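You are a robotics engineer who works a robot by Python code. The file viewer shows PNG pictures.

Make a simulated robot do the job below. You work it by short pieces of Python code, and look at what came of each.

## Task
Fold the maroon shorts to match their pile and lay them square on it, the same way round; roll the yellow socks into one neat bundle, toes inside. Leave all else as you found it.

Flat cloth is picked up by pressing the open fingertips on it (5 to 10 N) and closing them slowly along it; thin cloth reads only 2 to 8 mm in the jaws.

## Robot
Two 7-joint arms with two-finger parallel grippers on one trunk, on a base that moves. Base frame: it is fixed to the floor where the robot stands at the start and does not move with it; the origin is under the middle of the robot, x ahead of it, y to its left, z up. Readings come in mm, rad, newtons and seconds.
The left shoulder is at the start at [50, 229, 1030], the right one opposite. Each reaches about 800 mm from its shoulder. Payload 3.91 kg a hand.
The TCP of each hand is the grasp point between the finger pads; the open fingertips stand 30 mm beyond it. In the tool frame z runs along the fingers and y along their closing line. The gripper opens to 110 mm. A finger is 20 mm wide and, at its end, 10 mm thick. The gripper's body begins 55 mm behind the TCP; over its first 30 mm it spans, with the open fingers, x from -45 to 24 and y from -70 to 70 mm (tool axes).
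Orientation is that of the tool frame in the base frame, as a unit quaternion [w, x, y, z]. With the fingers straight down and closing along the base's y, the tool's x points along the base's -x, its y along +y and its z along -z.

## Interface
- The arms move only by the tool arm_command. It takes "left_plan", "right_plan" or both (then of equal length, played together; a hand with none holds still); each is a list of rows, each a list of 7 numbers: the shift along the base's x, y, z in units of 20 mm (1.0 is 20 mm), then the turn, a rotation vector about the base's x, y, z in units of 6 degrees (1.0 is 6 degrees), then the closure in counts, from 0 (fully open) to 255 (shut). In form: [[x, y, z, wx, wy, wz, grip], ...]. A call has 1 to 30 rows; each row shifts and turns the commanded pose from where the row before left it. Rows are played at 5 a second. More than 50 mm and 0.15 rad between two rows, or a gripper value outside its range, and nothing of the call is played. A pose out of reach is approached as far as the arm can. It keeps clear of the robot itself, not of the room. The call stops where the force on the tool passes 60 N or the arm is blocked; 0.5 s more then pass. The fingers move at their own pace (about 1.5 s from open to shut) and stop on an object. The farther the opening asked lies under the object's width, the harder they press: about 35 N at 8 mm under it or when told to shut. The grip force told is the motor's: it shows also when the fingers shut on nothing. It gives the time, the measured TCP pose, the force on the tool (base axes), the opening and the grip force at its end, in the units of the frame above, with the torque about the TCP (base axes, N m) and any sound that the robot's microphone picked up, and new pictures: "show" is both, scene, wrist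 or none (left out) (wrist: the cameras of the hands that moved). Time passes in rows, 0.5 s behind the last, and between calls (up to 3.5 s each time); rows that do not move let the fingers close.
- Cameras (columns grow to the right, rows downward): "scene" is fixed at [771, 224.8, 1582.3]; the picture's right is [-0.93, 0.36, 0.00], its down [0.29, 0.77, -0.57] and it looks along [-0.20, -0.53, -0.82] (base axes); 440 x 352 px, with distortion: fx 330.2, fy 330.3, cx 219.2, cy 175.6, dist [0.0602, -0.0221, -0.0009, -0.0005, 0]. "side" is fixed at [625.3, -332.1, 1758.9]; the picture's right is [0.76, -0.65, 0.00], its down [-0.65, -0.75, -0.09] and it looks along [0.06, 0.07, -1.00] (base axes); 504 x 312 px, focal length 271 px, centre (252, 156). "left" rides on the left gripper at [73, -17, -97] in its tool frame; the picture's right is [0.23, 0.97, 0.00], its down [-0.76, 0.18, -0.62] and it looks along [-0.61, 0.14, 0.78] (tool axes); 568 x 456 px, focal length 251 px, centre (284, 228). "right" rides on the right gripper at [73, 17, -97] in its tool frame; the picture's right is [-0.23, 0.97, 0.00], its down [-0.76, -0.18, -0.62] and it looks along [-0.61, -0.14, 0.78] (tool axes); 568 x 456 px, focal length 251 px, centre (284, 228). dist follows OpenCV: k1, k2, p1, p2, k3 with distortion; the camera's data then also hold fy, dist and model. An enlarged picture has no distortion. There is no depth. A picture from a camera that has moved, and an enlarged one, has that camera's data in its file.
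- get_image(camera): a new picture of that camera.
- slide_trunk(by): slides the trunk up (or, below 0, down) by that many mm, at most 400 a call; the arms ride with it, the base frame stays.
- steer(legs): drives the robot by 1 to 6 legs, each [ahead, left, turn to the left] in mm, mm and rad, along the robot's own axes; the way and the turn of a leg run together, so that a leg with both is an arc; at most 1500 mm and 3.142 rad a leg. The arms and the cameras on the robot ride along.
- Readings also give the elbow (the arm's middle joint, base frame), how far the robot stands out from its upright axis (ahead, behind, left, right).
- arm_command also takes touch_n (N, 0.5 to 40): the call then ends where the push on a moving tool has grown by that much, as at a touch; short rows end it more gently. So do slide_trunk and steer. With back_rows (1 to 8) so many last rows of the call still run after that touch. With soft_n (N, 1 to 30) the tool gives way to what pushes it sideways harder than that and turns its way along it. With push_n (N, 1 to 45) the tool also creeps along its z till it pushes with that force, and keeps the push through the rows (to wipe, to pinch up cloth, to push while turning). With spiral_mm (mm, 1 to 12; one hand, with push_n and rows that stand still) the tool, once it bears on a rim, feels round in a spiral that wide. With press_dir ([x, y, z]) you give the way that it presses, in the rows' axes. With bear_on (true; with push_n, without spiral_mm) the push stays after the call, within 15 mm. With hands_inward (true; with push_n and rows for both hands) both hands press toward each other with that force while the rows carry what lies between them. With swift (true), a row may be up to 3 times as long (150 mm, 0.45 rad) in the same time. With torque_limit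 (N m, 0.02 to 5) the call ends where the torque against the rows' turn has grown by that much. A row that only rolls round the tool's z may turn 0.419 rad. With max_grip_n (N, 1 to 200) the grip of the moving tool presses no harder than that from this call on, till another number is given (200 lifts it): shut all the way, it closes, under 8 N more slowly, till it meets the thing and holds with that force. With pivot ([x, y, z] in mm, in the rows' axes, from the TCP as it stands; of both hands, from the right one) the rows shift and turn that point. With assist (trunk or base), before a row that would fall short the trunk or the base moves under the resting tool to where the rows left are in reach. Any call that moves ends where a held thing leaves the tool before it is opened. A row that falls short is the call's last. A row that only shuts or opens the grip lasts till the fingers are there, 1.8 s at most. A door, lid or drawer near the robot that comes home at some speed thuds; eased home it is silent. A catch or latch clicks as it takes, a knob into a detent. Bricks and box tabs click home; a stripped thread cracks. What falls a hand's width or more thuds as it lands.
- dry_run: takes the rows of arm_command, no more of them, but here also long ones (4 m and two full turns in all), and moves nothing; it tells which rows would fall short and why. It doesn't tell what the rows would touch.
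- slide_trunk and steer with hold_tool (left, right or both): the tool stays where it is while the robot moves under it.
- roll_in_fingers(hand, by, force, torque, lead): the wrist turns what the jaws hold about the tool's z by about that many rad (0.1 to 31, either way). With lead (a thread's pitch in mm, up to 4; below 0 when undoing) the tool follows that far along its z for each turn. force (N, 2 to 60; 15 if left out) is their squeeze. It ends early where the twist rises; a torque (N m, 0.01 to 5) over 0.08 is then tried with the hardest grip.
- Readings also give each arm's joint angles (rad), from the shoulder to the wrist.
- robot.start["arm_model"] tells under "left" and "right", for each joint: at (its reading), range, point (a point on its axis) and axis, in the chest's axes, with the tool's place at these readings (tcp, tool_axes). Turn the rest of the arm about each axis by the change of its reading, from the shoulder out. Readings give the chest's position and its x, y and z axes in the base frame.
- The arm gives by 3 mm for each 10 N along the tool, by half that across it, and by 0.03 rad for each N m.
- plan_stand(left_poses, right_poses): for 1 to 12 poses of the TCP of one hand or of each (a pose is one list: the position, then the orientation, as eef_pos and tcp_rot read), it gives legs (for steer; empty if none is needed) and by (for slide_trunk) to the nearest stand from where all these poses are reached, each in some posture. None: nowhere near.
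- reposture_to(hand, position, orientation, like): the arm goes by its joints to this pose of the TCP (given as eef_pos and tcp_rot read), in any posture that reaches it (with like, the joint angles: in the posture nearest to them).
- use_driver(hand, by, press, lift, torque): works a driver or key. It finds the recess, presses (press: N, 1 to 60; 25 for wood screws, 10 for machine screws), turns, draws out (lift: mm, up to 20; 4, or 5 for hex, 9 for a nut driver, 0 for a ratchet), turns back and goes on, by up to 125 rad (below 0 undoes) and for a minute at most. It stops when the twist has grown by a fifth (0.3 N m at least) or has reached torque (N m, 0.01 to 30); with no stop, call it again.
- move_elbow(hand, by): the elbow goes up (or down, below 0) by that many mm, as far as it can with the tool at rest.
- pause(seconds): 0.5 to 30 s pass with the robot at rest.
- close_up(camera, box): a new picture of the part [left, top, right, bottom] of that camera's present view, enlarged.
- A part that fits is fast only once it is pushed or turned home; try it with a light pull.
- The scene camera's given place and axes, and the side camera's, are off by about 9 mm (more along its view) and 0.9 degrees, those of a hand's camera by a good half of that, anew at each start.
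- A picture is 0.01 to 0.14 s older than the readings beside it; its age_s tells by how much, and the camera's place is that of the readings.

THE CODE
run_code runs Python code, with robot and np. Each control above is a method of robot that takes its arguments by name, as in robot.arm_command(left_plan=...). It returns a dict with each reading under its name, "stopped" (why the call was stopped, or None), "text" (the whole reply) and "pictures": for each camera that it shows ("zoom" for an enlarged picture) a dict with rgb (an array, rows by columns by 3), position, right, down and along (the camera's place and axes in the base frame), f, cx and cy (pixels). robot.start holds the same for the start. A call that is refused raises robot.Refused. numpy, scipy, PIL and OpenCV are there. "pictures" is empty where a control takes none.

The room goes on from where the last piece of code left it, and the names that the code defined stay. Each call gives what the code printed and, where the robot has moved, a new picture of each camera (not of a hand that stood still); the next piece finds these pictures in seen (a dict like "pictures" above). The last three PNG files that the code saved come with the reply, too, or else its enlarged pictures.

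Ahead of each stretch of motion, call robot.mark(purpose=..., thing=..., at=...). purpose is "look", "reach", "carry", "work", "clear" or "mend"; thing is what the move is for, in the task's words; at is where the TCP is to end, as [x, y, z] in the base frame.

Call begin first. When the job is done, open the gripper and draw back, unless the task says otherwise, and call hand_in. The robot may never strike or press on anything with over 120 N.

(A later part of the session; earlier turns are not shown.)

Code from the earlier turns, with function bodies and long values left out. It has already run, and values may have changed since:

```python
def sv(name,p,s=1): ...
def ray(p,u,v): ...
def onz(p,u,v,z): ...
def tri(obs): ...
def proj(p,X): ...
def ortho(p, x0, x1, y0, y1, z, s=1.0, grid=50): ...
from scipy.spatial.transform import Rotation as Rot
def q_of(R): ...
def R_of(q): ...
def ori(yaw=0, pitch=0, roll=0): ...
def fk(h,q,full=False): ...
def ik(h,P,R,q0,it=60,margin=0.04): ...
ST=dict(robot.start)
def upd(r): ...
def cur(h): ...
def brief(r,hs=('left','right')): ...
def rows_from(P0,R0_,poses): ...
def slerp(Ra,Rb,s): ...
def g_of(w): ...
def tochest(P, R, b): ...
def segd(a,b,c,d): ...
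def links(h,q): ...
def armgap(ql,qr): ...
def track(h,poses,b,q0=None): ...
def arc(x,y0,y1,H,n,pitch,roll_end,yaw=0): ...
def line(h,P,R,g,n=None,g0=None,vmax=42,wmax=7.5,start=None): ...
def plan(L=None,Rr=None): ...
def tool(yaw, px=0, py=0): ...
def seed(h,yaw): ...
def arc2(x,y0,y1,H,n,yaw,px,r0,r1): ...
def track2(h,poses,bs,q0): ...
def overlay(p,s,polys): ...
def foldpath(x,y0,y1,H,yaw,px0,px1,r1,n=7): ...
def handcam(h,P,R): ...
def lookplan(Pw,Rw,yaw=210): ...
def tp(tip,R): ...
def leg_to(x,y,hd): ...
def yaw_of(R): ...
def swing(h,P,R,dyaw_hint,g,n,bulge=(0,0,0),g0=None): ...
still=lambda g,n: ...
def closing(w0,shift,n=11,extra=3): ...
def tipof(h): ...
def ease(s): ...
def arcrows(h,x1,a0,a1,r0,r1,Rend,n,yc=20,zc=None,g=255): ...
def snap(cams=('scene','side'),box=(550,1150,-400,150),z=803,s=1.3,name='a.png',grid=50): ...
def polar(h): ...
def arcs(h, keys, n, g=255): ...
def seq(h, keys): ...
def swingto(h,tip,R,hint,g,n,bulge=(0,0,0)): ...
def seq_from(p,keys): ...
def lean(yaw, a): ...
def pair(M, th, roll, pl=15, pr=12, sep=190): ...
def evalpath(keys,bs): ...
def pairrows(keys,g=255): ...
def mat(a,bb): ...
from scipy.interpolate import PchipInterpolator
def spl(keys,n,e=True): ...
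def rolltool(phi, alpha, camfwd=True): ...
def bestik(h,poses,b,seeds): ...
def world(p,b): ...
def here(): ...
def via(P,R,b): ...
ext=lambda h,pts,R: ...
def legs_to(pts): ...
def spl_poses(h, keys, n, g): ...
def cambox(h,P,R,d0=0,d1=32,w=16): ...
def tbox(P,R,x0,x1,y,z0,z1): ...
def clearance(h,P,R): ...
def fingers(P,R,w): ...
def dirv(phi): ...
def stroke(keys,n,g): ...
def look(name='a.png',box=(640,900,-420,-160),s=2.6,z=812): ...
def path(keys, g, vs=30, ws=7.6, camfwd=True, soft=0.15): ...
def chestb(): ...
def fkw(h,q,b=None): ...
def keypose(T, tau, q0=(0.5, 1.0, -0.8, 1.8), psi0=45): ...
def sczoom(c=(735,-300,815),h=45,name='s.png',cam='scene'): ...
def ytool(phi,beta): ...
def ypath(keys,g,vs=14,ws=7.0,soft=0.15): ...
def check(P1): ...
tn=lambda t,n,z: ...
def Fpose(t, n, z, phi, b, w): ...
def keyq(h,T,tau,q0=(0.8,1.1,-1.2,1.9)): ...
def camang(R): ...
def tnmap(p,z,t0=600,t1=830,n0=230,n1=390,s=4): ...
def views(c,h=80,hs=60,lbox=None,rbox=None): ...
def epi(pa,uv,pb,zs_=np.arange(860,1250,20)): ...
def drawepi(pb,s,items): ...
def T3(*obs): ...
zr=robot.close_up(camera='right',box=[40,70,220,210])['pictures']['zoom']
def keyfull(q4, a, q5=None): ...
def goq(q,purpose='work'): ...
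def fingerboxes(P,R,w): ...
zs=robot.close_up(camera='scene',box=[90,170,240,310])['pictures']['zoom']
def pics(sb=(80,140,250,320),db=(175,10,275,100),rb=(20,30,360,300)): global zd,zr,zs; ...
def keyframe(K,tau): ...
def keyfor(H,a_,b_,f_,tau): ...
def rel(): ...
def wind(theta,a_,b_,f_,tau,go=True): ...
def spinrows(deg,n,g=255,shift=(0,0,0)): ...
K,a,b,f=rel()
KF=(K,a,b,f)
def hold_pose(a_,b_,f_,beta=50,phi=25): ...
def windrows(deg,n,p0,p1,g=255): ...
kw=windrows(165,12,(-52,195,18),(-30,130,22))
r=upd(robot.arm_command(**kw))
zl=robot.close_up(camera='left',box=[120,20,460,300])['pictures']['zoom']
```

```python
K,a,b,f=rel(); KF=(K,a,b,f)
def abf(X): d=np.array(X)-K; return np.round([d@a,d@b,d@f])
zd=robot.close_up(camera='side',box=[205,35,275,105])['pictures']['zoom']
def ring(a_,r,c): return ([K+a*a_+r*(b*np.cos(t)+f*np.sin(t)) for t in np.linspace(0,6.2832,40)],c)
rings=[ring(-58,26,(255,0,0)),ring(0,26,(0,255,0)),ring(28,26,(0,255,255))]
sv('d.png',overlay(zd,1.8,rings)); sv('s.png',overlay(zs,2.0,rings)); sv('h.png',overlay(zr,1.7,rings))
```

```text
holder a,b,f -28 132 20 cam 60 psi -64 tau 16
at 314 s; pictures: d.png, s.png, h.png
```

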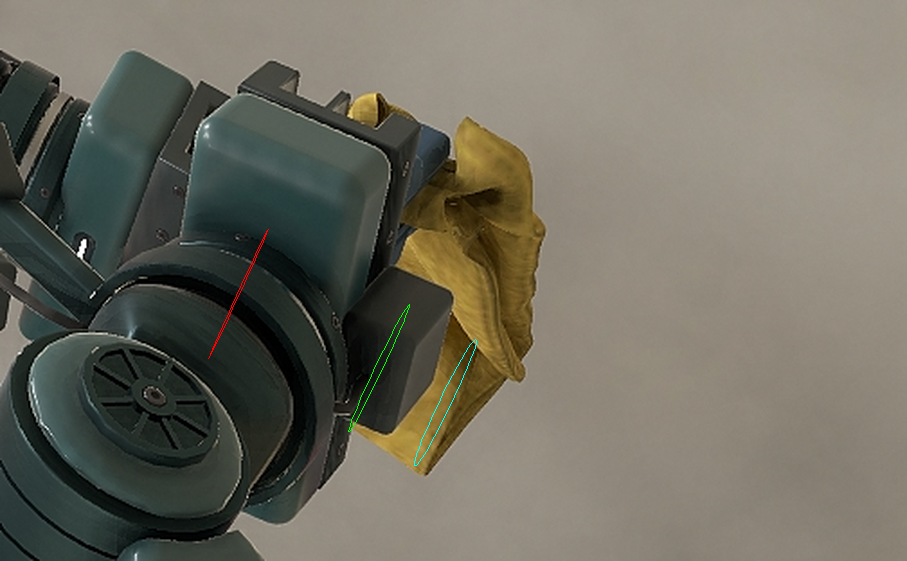

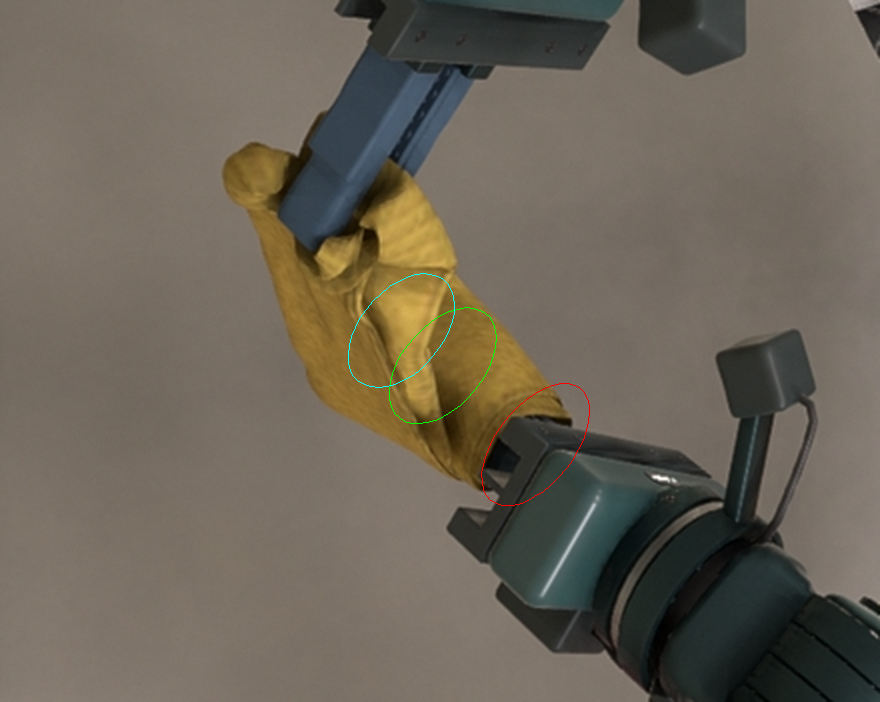

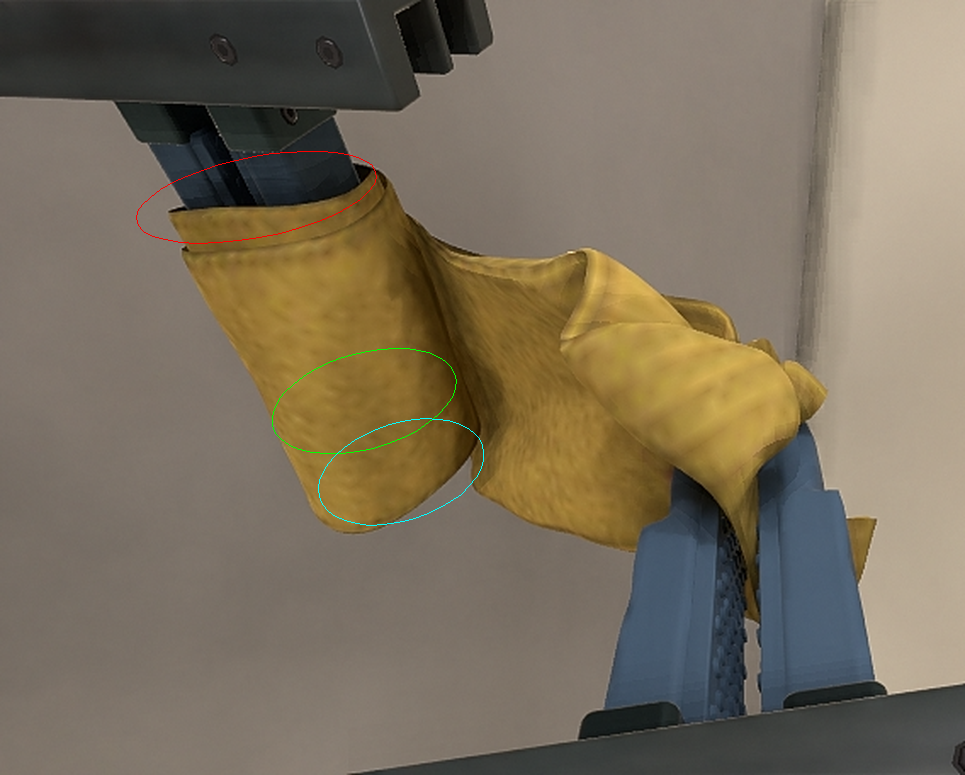

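```python
Rr_=27.; n=14; l0=127.; poses=[]
for i in range(1,n+1):
    u=i/n; sp=np.radians(65*min(1,u*1.4)); ga=np.radians(3+100*(0.35*u+0.65*u*u))
    l=l0+ (5*(1-u)) -Rr_*(ga+sp); ff=Rr_*np.cos(ga)-l*np.sin(ga); bb=Rr_*np.sin(ga)+l*np.cos(ga)
    poses.append(hold_pose(-28+11*min(1,1.5*u),bb,ff,beta=50+6*u)+(255,)); print((round(ff),round(bb)),end=' ')
sp=np.diff(np.r_[0,[65*min(1,i/n*1.4) for i in range(1,n+1)]]); z=cur('left')[1][:,2]
kw=dict(left_plan=[[0,0,0,*[float(v) for v in -z*s_/6],255] for s_ in sp],right_plan=plan(None,poses)['right_plan'])
print(robot.dry_run(**kw)['text'])
qs,es=track2('right',[p[:2] for p in poses],[chestb()]*n,np.array(ST['right_joint angles']))
ql=np.array(ST['left_joint angles']); cs=np.cumsum(sp)
print([round(armgap(ql+np.r_[0,0,0,0,0,0,np.radians(c)],q)) for q,c in zip(qs,cs)],qs[-1].round(2),fkw('right',qs[-1])[2].round())
```

```text
(14, 128) (7, 124) (-1, 119) (-9, 113) (-17, 106) (-25, 98) (-33, 89) (-39, 79) (-44, 68) (-47, 57) (-52, 47) (-54, 36) (-54, 26) (-53, 16) every row is in reach
[55, 58, 55, 50, 46, 42, 37, 33, 29, 23, 19, 15, 10, 5] [ 1.87  0.53 -1.98  2.34 -2.61  1.17  0.17] [ 590. -428. 1209.]
at 314 s; pictures: scene, side
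```

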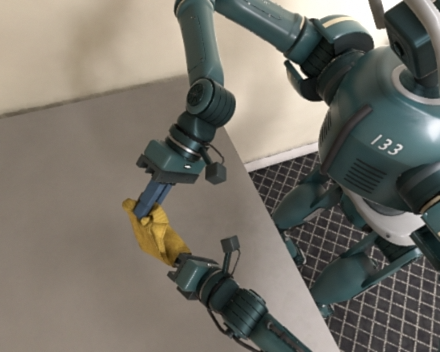

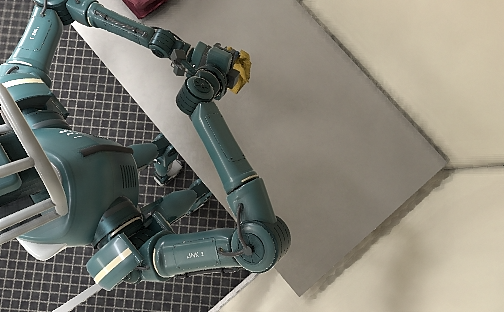

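```python
from scipy.spatial import cKDTree
def boxpts(x0,x1,y0,y1,z0,z1,st=5):
    g=np.stack(np.meshgrid(np.linspace(x0,x1,max(2,int((x1-x0)/st)+1)),np.linspace(y0,y1,max(2,int((y1-y0)/st)+1)),np.linspace(z0,z1,max(2,int((z1-z0)/st)+1))),-1).reshape(-1,3); return g
def handpts(h,P,R,w):
    sg=-1 if h=='left' else 1
    fing=np.vstack([boxpts(-10,10,s*(w/2+5)-5,s*(w/2+5)+5,5,30,4) for s in(-1,1)]+[boxpts(-12,12,s*(w/2+9)-9,s*(w/2+9)+9,-55,5,4) for s in(-1,1)])
    body=np.vstack([boxpts(-26,26,-72,72,-110,-55),boxpts(-48,-24,-25,25,-110,-55),boxpts(-52,52,-52,52,-200,-110,8)])
    cam=np.vstack([boxpts(56,108,sg*17-22,sg*17+22,-135,-84),boxpts(30,80,sg*14-8,sg*14+8,-150,-115)])
    return [P+x@R.T for x in(fing,body,cam)]
def gaps(PL,RL,wl,PR,RR,wr):
    A=handpts('left',PL,RL,wl); B=handpts('right',PR,RR,wr)
    D=np.array([[cKDTree(x).query(y)[0].min() for y in B] for x in A]); ff=D[0,0]; D[0,0]=999
    return round(ff),round(D.min()),np.unravel_index(D.argmin(),D.shape)
PL,RL=cur('left')
for p,c in list(zip(poses,cs))[::2]+[(poses[-1],cs[-1])]:
    g=gaps(PL,Rot.from_rotvec(-z*np.radians(c)).as_matrix()@RL,4,p[0],p[1],5); print(g[0],g[1],tuple(int(v) for v in g[2]),end=' | ')
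```

```text
93 68 (1, 0) | 86 68 (2, 2) | 82 71 (2, 2) | 72 75 (2, 0) | 54 68 (1, 0) | 44 58 (1, 0) | 34 51 (1, 0) | 28 49 (1, 0) |
at 314 s; pictures: none, as the robot has not moved
```

```python
robot.mark(purpose='work',thing='yellow socks',at=[float(v) for v in poses[-1][0]])
r=upd(robot.arm_command(**kw)); brief(r); rel(); pics(sb=(110,180,240,300),db=(190,45,265,115),rb=(80,20,440,300))
zl=robot.close_up(camera='left',box=[120,20,500,300])['pictures']['zoom']; sv('l.png',zl,1.5)
```

```text
t 316.8 stopped: None base [270.0, -62.3, 0.003] chest [272.4, -60.5, 1136.1]
left p [763.0, -33.4, 970.4] tip [775.5 -59.4 962.1] z [ 0.42 -0.87 -0.28] y [-0.89 -0.45  0.07] F [-2.6, -0.9, -0.6] w 3.7 gf 35.6 q [1.058, 0.819, -1.307, 1.925, 1.421, -0.291, 2.995]
right p [699.7, -81.0, 999.7] tip [722.3 -70.5 983. ] z [ 0.75  0.35 -0.56] y [0.5  0.23 0.83] F [1.0, -0.2, 1.3] w 5.4 gf 29.1 q [1.868, 0.522, -1.972, 2.339, -2.615, 1.182, 0.18]
left joints allow a turn about the tool's z of: [6.283, 0.0] | right joints allow a turn about the tool's z of: [3.665, -4.014] | stops so far: 1
holder a,b,f -18 17 -53 cam -4 psi -64 tau 16
at 318 s; pictures: scene, right, left, side, d.png, h.png, l.png
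```

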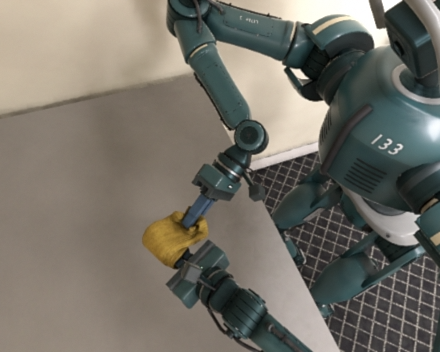

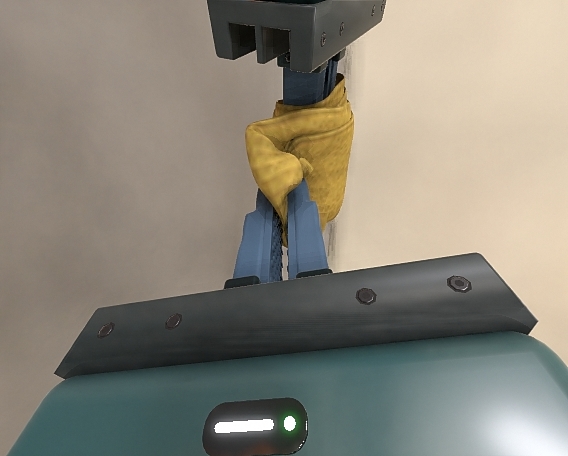

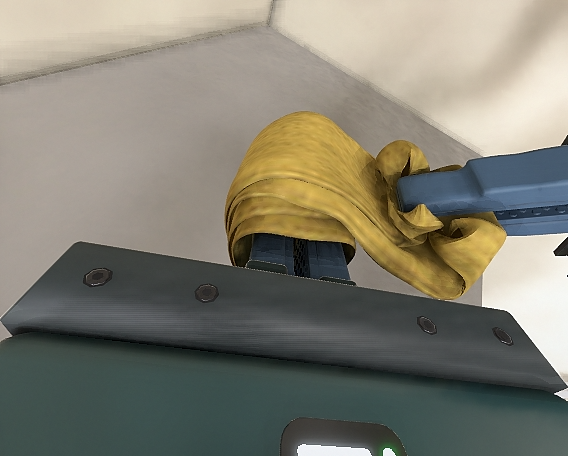

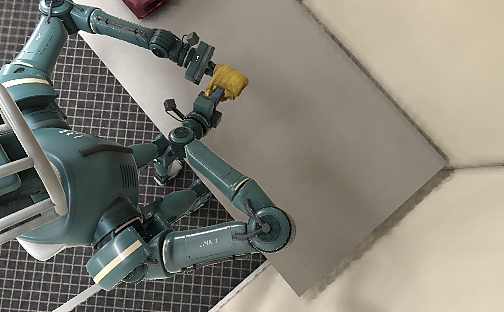

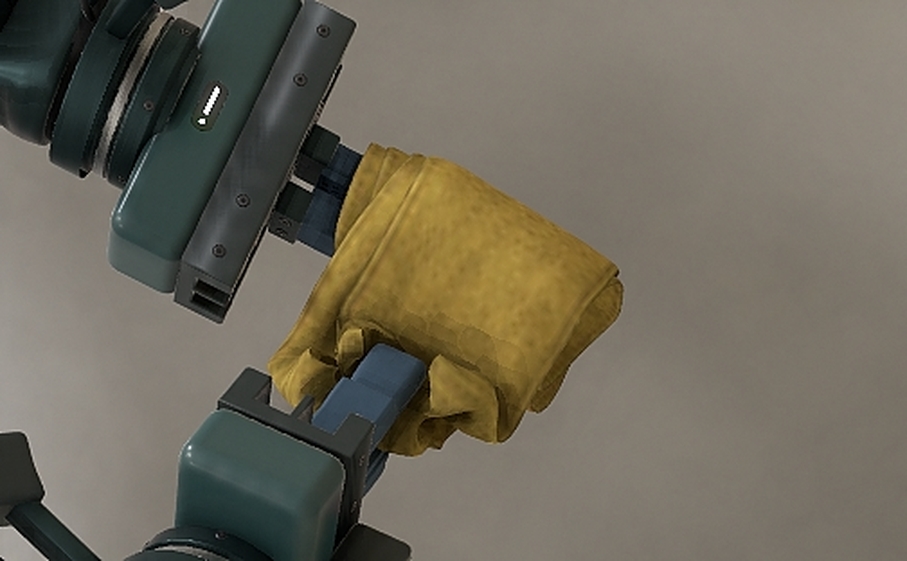

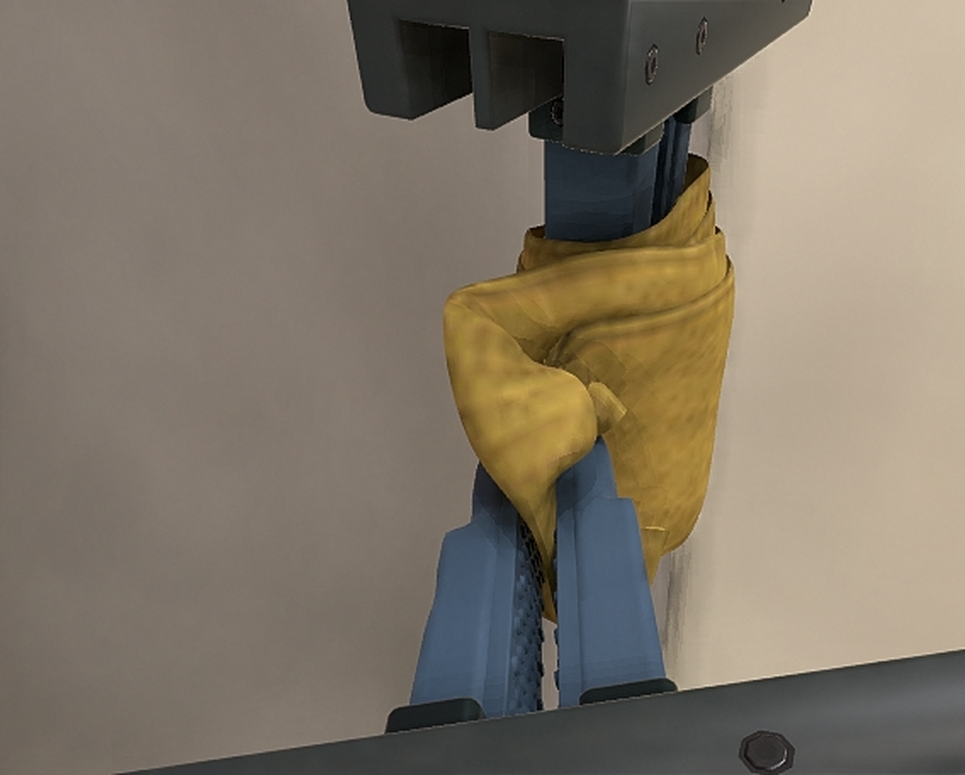

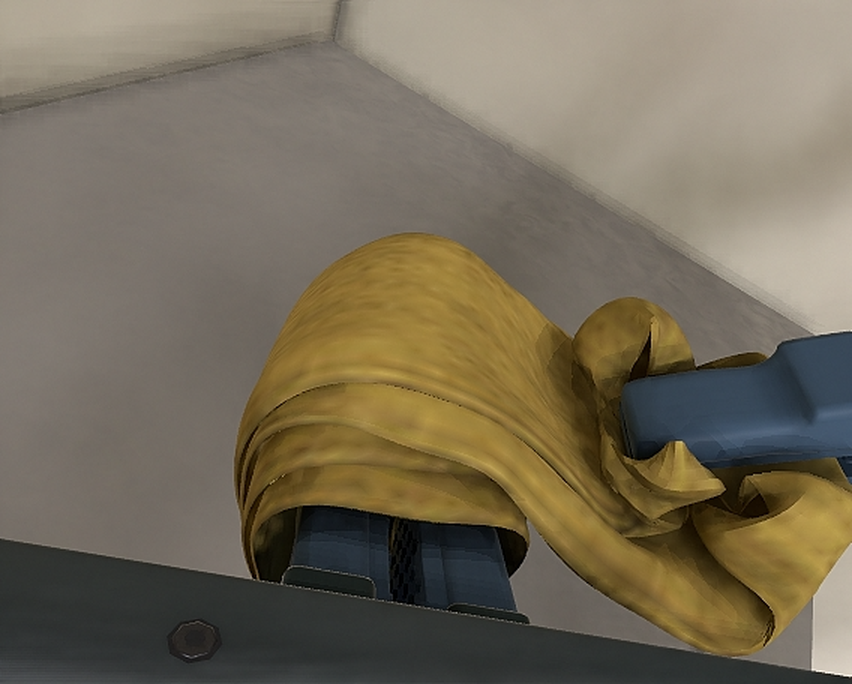

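```python
K,a,b,f=rel(); KF=(K,a,b,f)
def gripR(lam):
    l=np.radians(lam); z=-np.cos(l)*b-np.sin(l)*a; x=-np.cos(l)*a+np.sin(l)*b; return np.c_[x,np.cross(z,x),z]
W=lambda a_,b_,f_: K+a*a_+b*b_+f*f_
t0=tipof('right'); Ra=cur('right')[1]; zt=Ra[:,2]; Rb=gripR(16)
P1=[tp(t0-zt*3-f*3,Ra)+(g_of(18),),tp(t0-zt*7-f*7,Ra)+(g_of(34),),tp(t0-zt*14-f*12,Ra)+(g_of(48),),tp(t0-zt*26-f*16,Ra)+(g_of(56),),tp(t0-zt*42-f*18,Ra)+(g_of(60),)]
s0=t0-zt*42-f*18; Kp=np.array([s0,W(-8,72,-98),W(15,88,-55),W(30,76,-8)]); fp=PchipInterpolator([0,0.3,0.65,1],Kp); n=11
for i in range(1,n+1): P1.append(tp(fp(i/n),slerp(Ra,Rb,i/n))+(g_of(60+30*i/n),))
pl=plan(None,P1); A=np.array(pl['right_plan']); print(np.linalg.norm(A[:,:3],axis=1).max()*20,np.radians(np.linalg.norm(A[:,3:6],axis=1).max()*6))
print(robot.dry_run(**pl)['text']); PL,RL=cur('left')
for p in P1[::2]+P1[-1:]:
    g=gaps(PL,RL,4,p[0],p[1],110*(1-p[2]/255)); print(g[0],g[1],tuple(int(v) for v in g[2]),end=' | ')
Pg,Rg=tp(W(13,-12,0),Rb); print(); print(gaps(PL,RL,4,Pg,Rg,80),gaps(PL,RL,4,Pg,Rg,18))
```

```text
holder a,b,f -18 17 -53 cam -4 psi -64 tau 16
17.871424117699913 0.10197042706383293
right hand would fall short: row 5 (row 5: joint 4 at its end (1 is at the shoulder); short by 6.0 mm and 0.0 rad; another posture of the arm reaches the last pose; with assist the robot looks for a place from which the rows are in reach)
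33 48 (1, 0) | 51 50 (1, 0) | 84 56 (1, 0) | 94 77 (1, 0) | 94 93 (1, 0) | 92 99 (1, 0) | 90 107 (1, 0) | 82 113 (1, 0) | 77 116 (1, 0) | 
(27, 58, (np.int64(2), np.int64(2))) (4, 58, (np.int64(2), np.int64(2)))
at 321 s; pictures: scene, side
```

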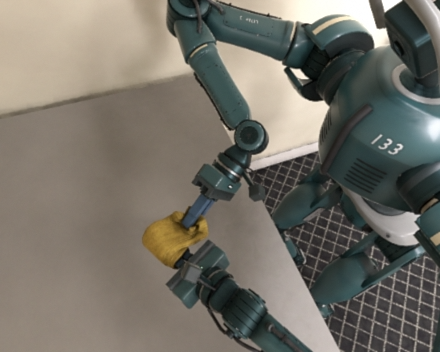

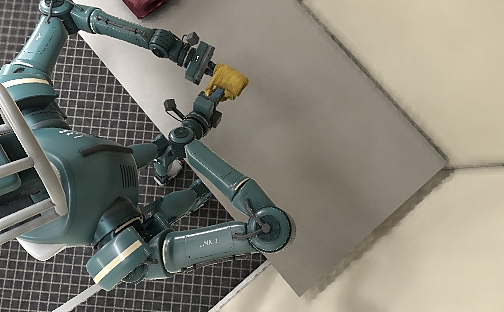

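```python
Kp=np.array([t0,t0-zt*6-f*6,t0-zt*20-f*16,t0-zt*40-f*16+[0,0,6],W(-5,80,-85),W(17,90,-45),W(30,76,-6)]); fp=PchipInterpolator([0,0.14,0.28,0.42,0.6,0.8,1],Kp); n=15; P1=[]
ws=[18,34,48,56,60]+list(np.linspace(63,88,10))
for i in range(1,n+1):
    s=i/n; P1.append(tp(fp(s),slerp(Ra,Rb,max(0,(s-0.08)/0.92)))+(g_of(ws[i-1]),))
pl=plan(None,P1); print(robot.dry_run(**pl)['text'])
print([gaps(PL,RL,4,p[0],p[1],110*(1-p[2]/255))[:2] for p in P1[::2]])
robot.mark(purpose='reach',thing='yellow socks',at=[float(v) for v in P1[-1][0]])
r=upd(robot.arm_command(**pl)); brief(r); rel(); pics(sb=(110,180,240,300),db=(190,45,265,115),rb=(100,20,460,300))
zl=robot.close_up(camera='left',box=[140,40,480,300])['pictures']['zoom']; sv('l.png',zl,1.5)
```

```text
every row is in reach
[(32, 48), (44, 51), (62, 51), (78, 63), (89, 93), (89, 101), (88, 111), (77, 116)]
t 324.7 stopped: None base [270.0, -62.3, 0.003] chest [272.2, -60.6, 1135.6]
left p [763.1, -34.8, 970.8] tip [775.6 -60.8 962.5] z [ 0.42 -0.87 -0.28] y [-0.89 -0.45  0.08] F [-0.1, 0.2, -0.5] w 3.7 gf 34.9 q [1.058, 0.819, -1.306, 1.925, 1.421, -0.293, 2.998]
right p [799.4, -120.5, 1052.9] tip [ 792.3 -106.2 1027.5] z [-0.24  0.48 -0.85] y [ 0.9   0.44 -0.01] F [-0.2, -0.5, -0.7] w 88.1 gf 0.0 q [1.799, 0.415, -1.721, 1.15, -0.81, 1.461, -1.318]
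right joints allow a turn about the tool's z of: [4.712, -1.745] | stops so far: 1
holder a,b,f 28 76 -5 cam -4 psi -64 tau 16
at 326 s; pictures: scene, right, side, d.png, h.png, l.png
```

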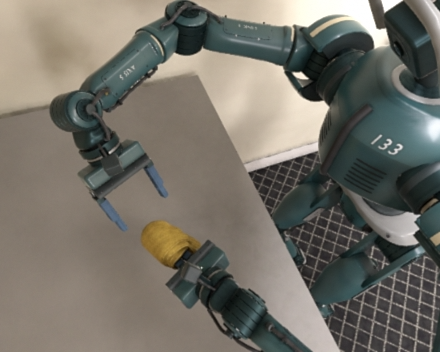

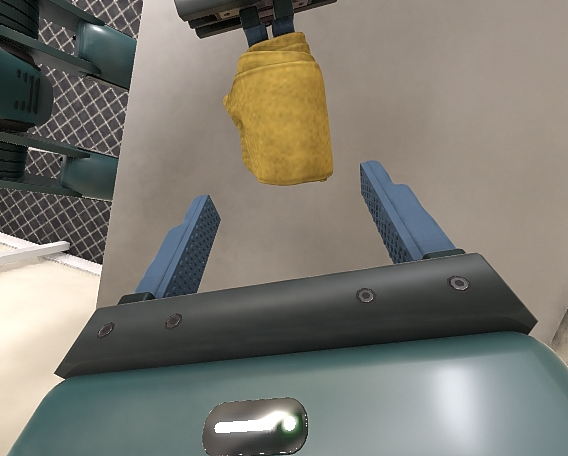

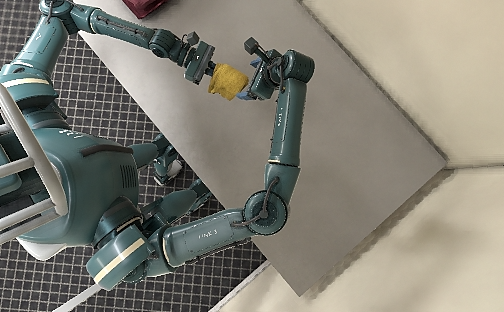

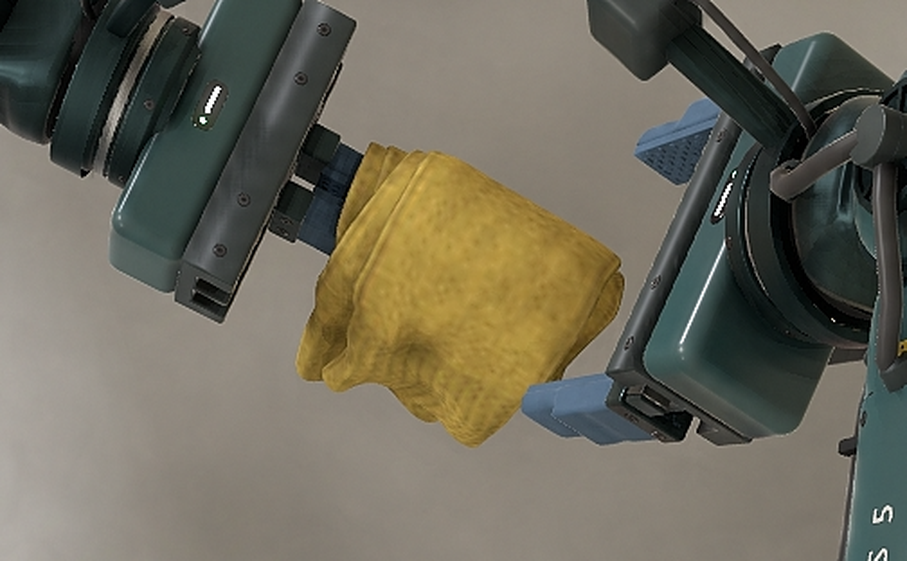

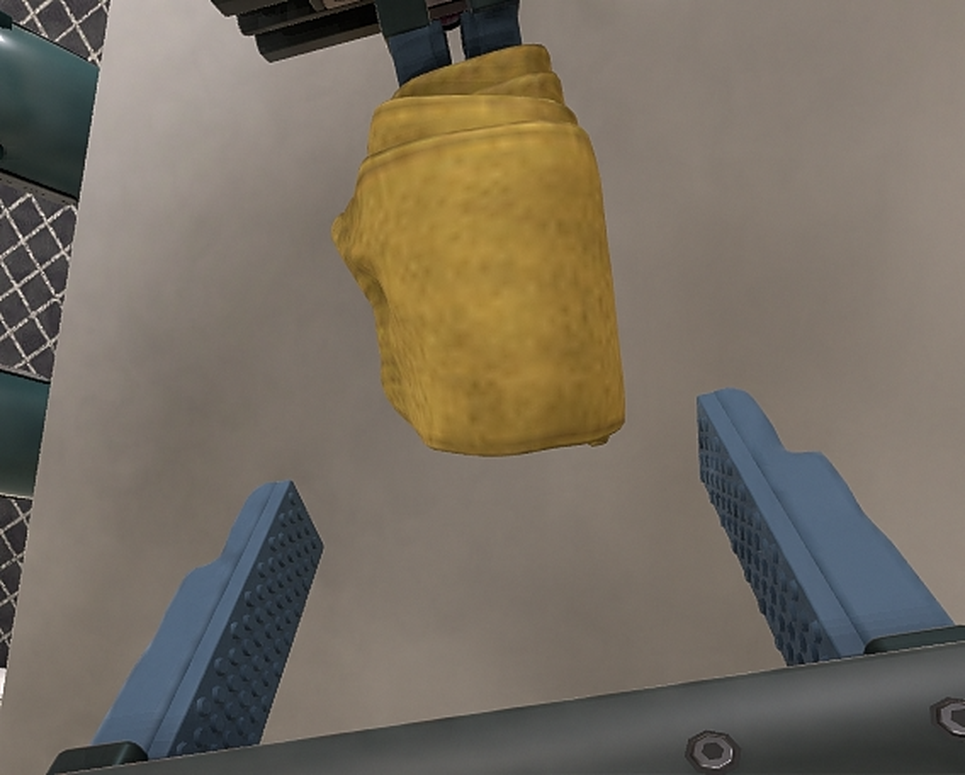

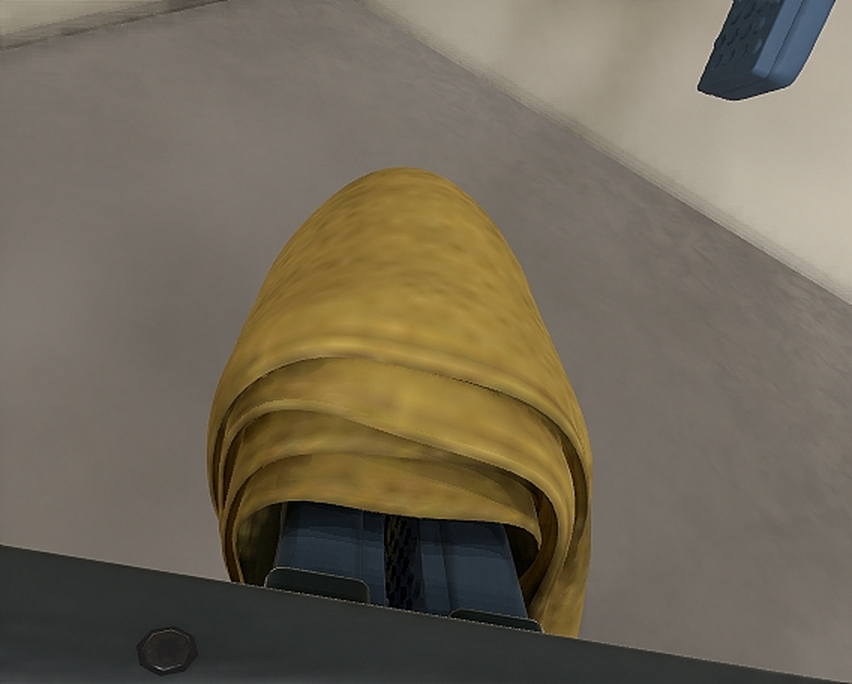

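```python
K,a,b,f=rel(); KF=(K,a,b,f)
print('far front top',abf(T3((zd,1.8,620,268),(zr,1.7,624,428))[0]))
print('tail near corner',T3((zd,1.8,335,388),(zr,1.7,333,232)))
X=T3((zd,1.8,335,388),(zr,1.7,333,232))[0]; print(abf(X),X)
rings=[ring(-58,26,(255,0,0)),ring(0,30,(0,255,0)),ring(35,30,(0,255,255))]
Pg,Rg=tp(W(13,-14,-2),gripR(16))
sv('d.png',overlay(zd,1.8,rings+fingerboxes(Pg,Rg,84)))
items=[(epi(zd,np.array(uv)/1.8,None,np.arange(860,1020,20)),c) for uv,c in [((475,445),(255,0,0)),((300,378),(0,255,0)),((335,390),(0,255,255))]]
sv('s.png',drawepi(zs,2.0,items)); sv('h.png',overlay(zr,1.7,rings+fingerboxes(Pg,Rg,84)))
```

```text
holder a,b,f 28 76 -5 cam -4 psi -64 tau 16
far front top [42. -3. 33.]
tail near corner (array([711., -44., 944.]), [2.7, 2.7])
[-36. -30. -51.] [711. -44. 944.]
at 326 s; pictures: d.png, s.png, h.png
```

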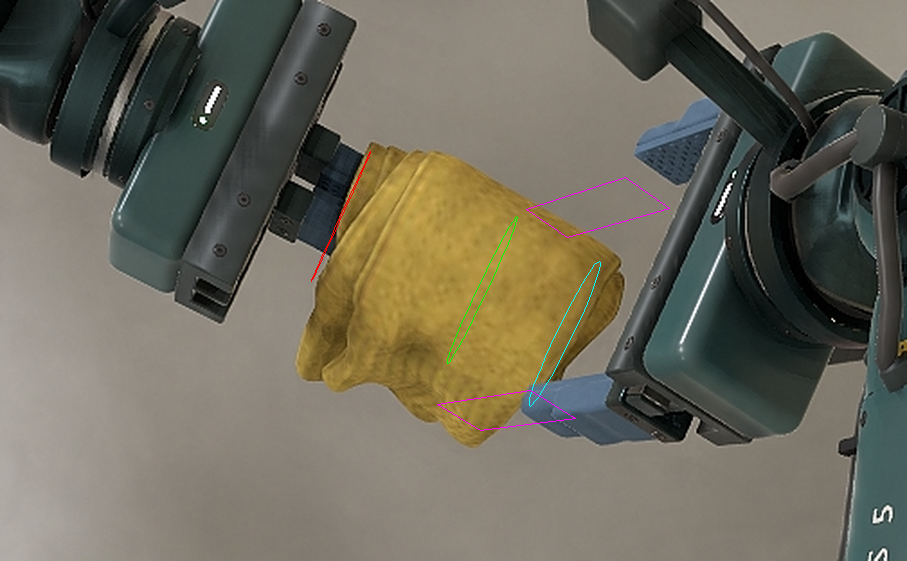

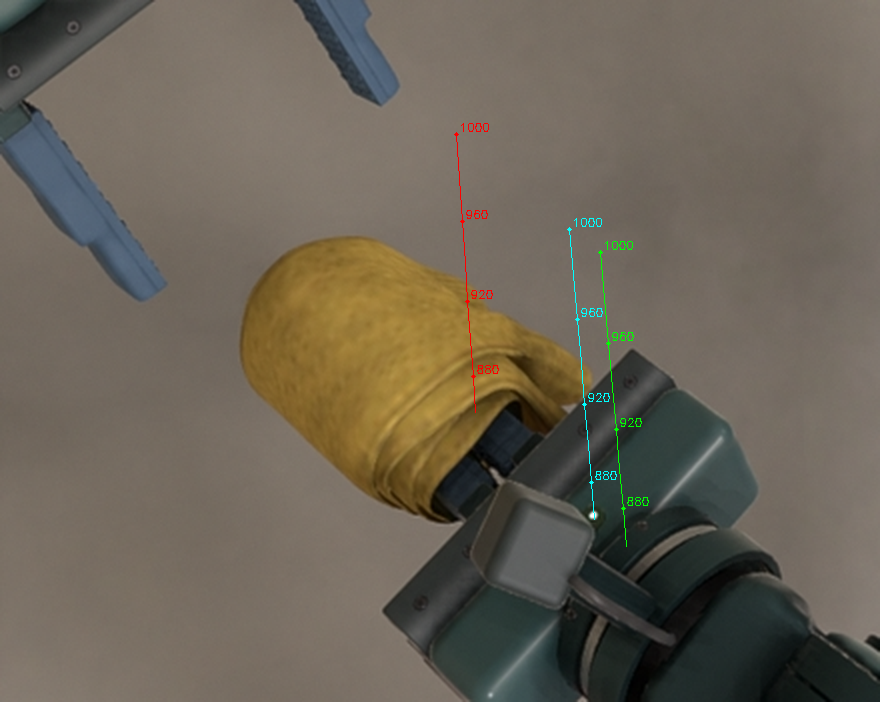

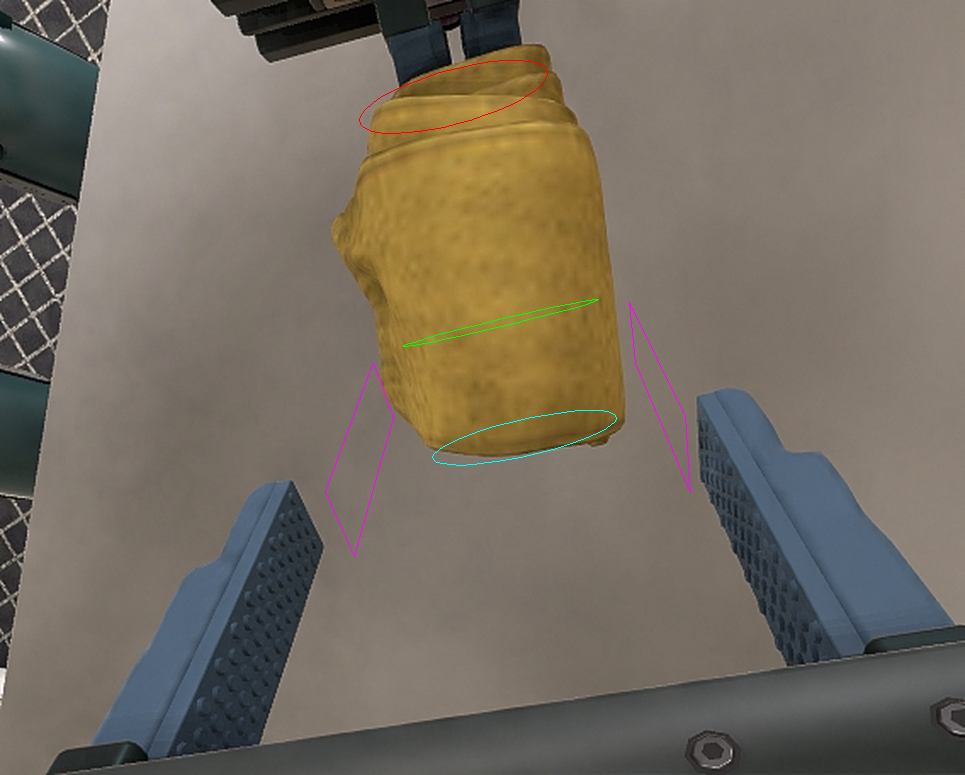

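```python
K,a,b,f=rel()
print(K,a,b,f)
print(tipof('left'),tipof('right'))
```

```text
holder a,b,f 28 76 -5 cam -4 psi -64 tau 16
[775.63 -60.75 962.47] [ 0.42 -0.87 -0.28] [ 0.12 -0.25  0.96] [ 0.9   0.43 -0.  ]
[775.63 -60.75 962.47] [ 792.28 -106.16 1027.53]
at 326 s; pictures: none, as the robot has not moved
```

```python
z1=sczoom(c=W(0,0,0),h=42,name='s.png',cam='scene')
z2=sczoom(c=W(0,0,0),h=42,name='d.png',cam='side')
pr=robot.get_image(camera='right')['pictures']['right']; pl=robot.get_image(camera='left')['pictures']['left']
sv('h.png',np.hstack([pr['rgb'],pl['rgb']]))
```

```text
at 327 s; pictures: s.png, d.png, h.png
```

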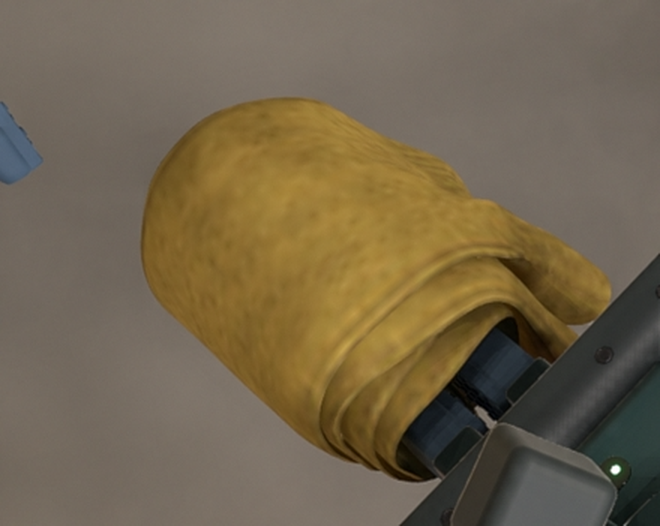

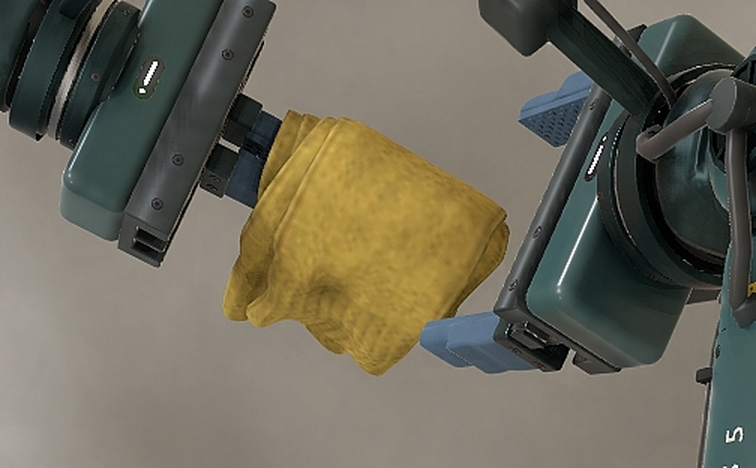

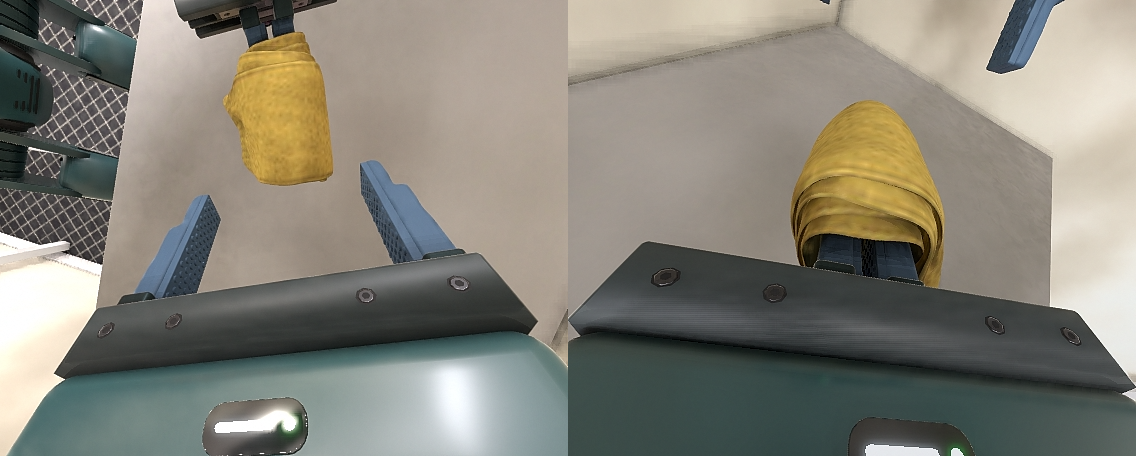

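```python
Rg=gripR(16)
t0=tipof('right'); t1=W(13,-14,-4)
n=7
P1=[tp(t0+(t1-t0)*(0.5*i/n+0.5*(1-np.cos(np.pi*i/n))/2),Rg)+(g_of(90),) for i in range(1,n+1)]
check(P1)
PL,RL=cur('left')
print([gaps(PL,RL,4,p[0],p[1],90) for p in P1])
robot.mark(purpose='reach',thing='yellow socks',at=[float(v) for v in P1[-1][0]])
r=upd(robot.arm_command(**plan(None,P1))); brief(r)
z1=sczoom(c=W(0,0,0),h=46,name='s.png',cam='scene')
z2=sczoom(c=W(0,0,0),h=42,name='d.png',cam='side')
pr=robot.get_image(camera='right')['pictures']['right']; pl=robot.get_image(camera='left')['pictures']['left']
sv('h.png',np.hstack([pr['rgb'],pl['rgb']]))
```

```text
clear [268, 256, 242, 227, 213, 201, 193]
every row is in reach
[ 1.68  0.39 -1.77  1.26 -0.88  1.26 -1.28] 0.23 elbow y -397
[(69, 109, (np.int64(1), np.int64(0))), (58, 103, (np.int64(1), np.int64(0))), (45, 95, (np.int64(2), np.int64(2))), (34, 81, (np.int64(2), np.int64(2))), (29, 70, (np.int64(2), np.int64(2))), (29, 62, (np.int64(2), np.int64(2))), (30, 57, (np.int64(2), np.int64(2)))]
t 328.5 stopped: None base [270.0, -62.3, 0.003] chest [271.2, -59.3, 1134.1]
left p [763.3, -34.7, 970.7] tip [775.8 -60.7 962.4] z [ 0.42 -0.87 -0.28] y [-0.89 -0.45  0.08] F [0.7, 0.5, -1.1] w 3.7 gf 34.1 q [1.059, 0.819, -1.306, 1.925, 1.421, -0.293, 3.0]
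right p [781.1, -86.1, 968.5] tip [774.2 -71.9 943. ] z [-0.23  0.47 -0.85] y [0.9  0.44 0.  ] F [-0.5, 0.1, -1.0] w 90.1 gf 0.0 q [1.689, 0.387, -1.785, 1.264, -0.878, 1.251, -1.288]
right joints allow a turn about the tool's z of: [4.712, -1.745] | stops so far: 1
at 328 s; pictures: scene, right, side, s.png, d.png, h.png
```

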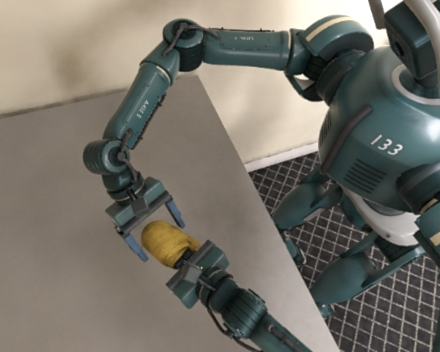

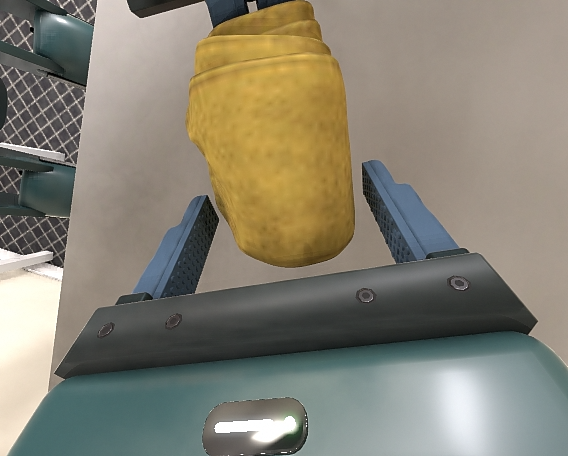

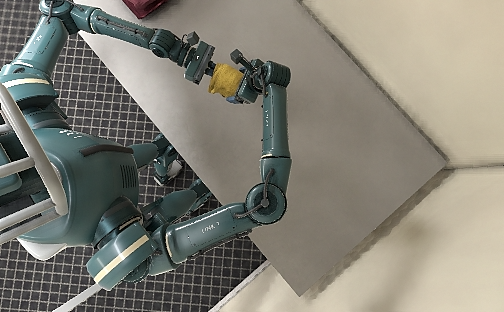

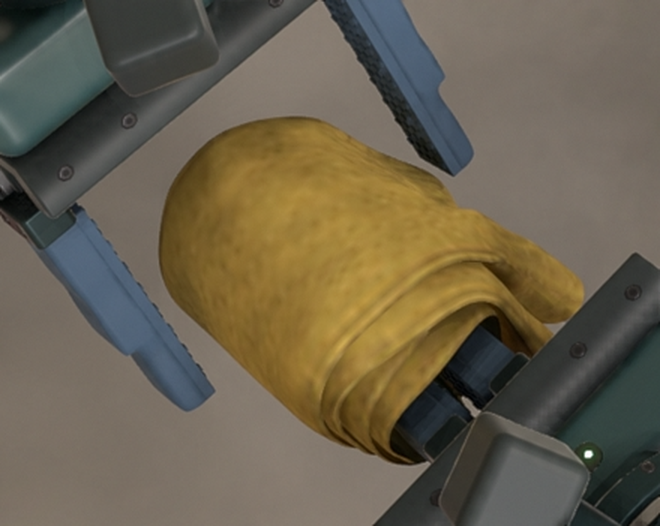

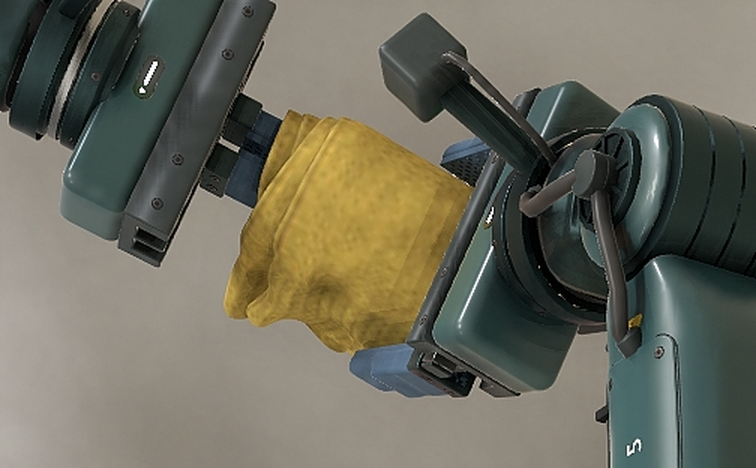

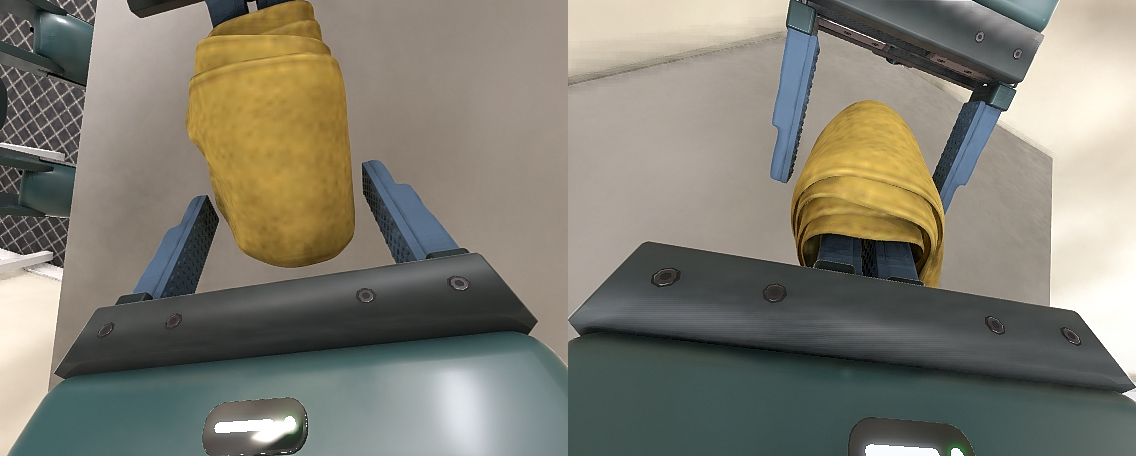

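```python
robot.mark(purpose='reach',thing='yellow socks',at=[float(v) for v in cur('right')[0]])
ws_=[80,68,56,46,38,31,26,22,22,22]
rows=[[0,0,0,0,0,0,g_of(w)] for w in ws_]
r=upd(robot.arm_command(right_plan=rows,max_grip_n=9)); brief(r)
def view3(c=None,h=46):
    c=W(0,0,0) if c is None else c
    global z1,z2,pr,pl
    z1=sczoom(c=c,h=h,name='s.png',cam='scene')
    z2=sczoom(c=c,h=h-4,name='d.png',cam='side')
    pr=robot.get_image(camera='right')['pictures']['right']; pl=robot.get_image(camera='left')['pictures']['left']
    sv('h.png',np.hstack([pr['rgb'],pl['rgb']]))
view3()
```

```text
t 333.8 stopped: None base [270.0, -62.3, 0.003] chest [271.3, -59.3, 1134.1]
left p [761.7, -34.4, 971.7] tip [774.1 -60.4 963.5] z [ 0.41 -0.87 -0.27] y [-0.89 -0.45  0.08] F [-4.9, -1.5, 0.0] w 3.3 gf 34.9 q [1.059, 0.819, -1.307, 1.929, 1.431, -0.295, 2.991]
right p [783.4, -85.1, 968.4] tip [776.8 -70.7 942.9] z [-0.22  0.48 -0.85] y [0.9  0.43 0.01] F [4.6, 1.6, -0.3] w 33.6 gf 5.2 q [1.688, 0.391, -1.782, 1.264, -0.883, 1.244, -1.29]
right joints allow a turn about the tool's z of: [4.712, -1.745] | stops so far: 1
at 334 s; pictures: scene, right, side, s.png, d.png, h.png
```

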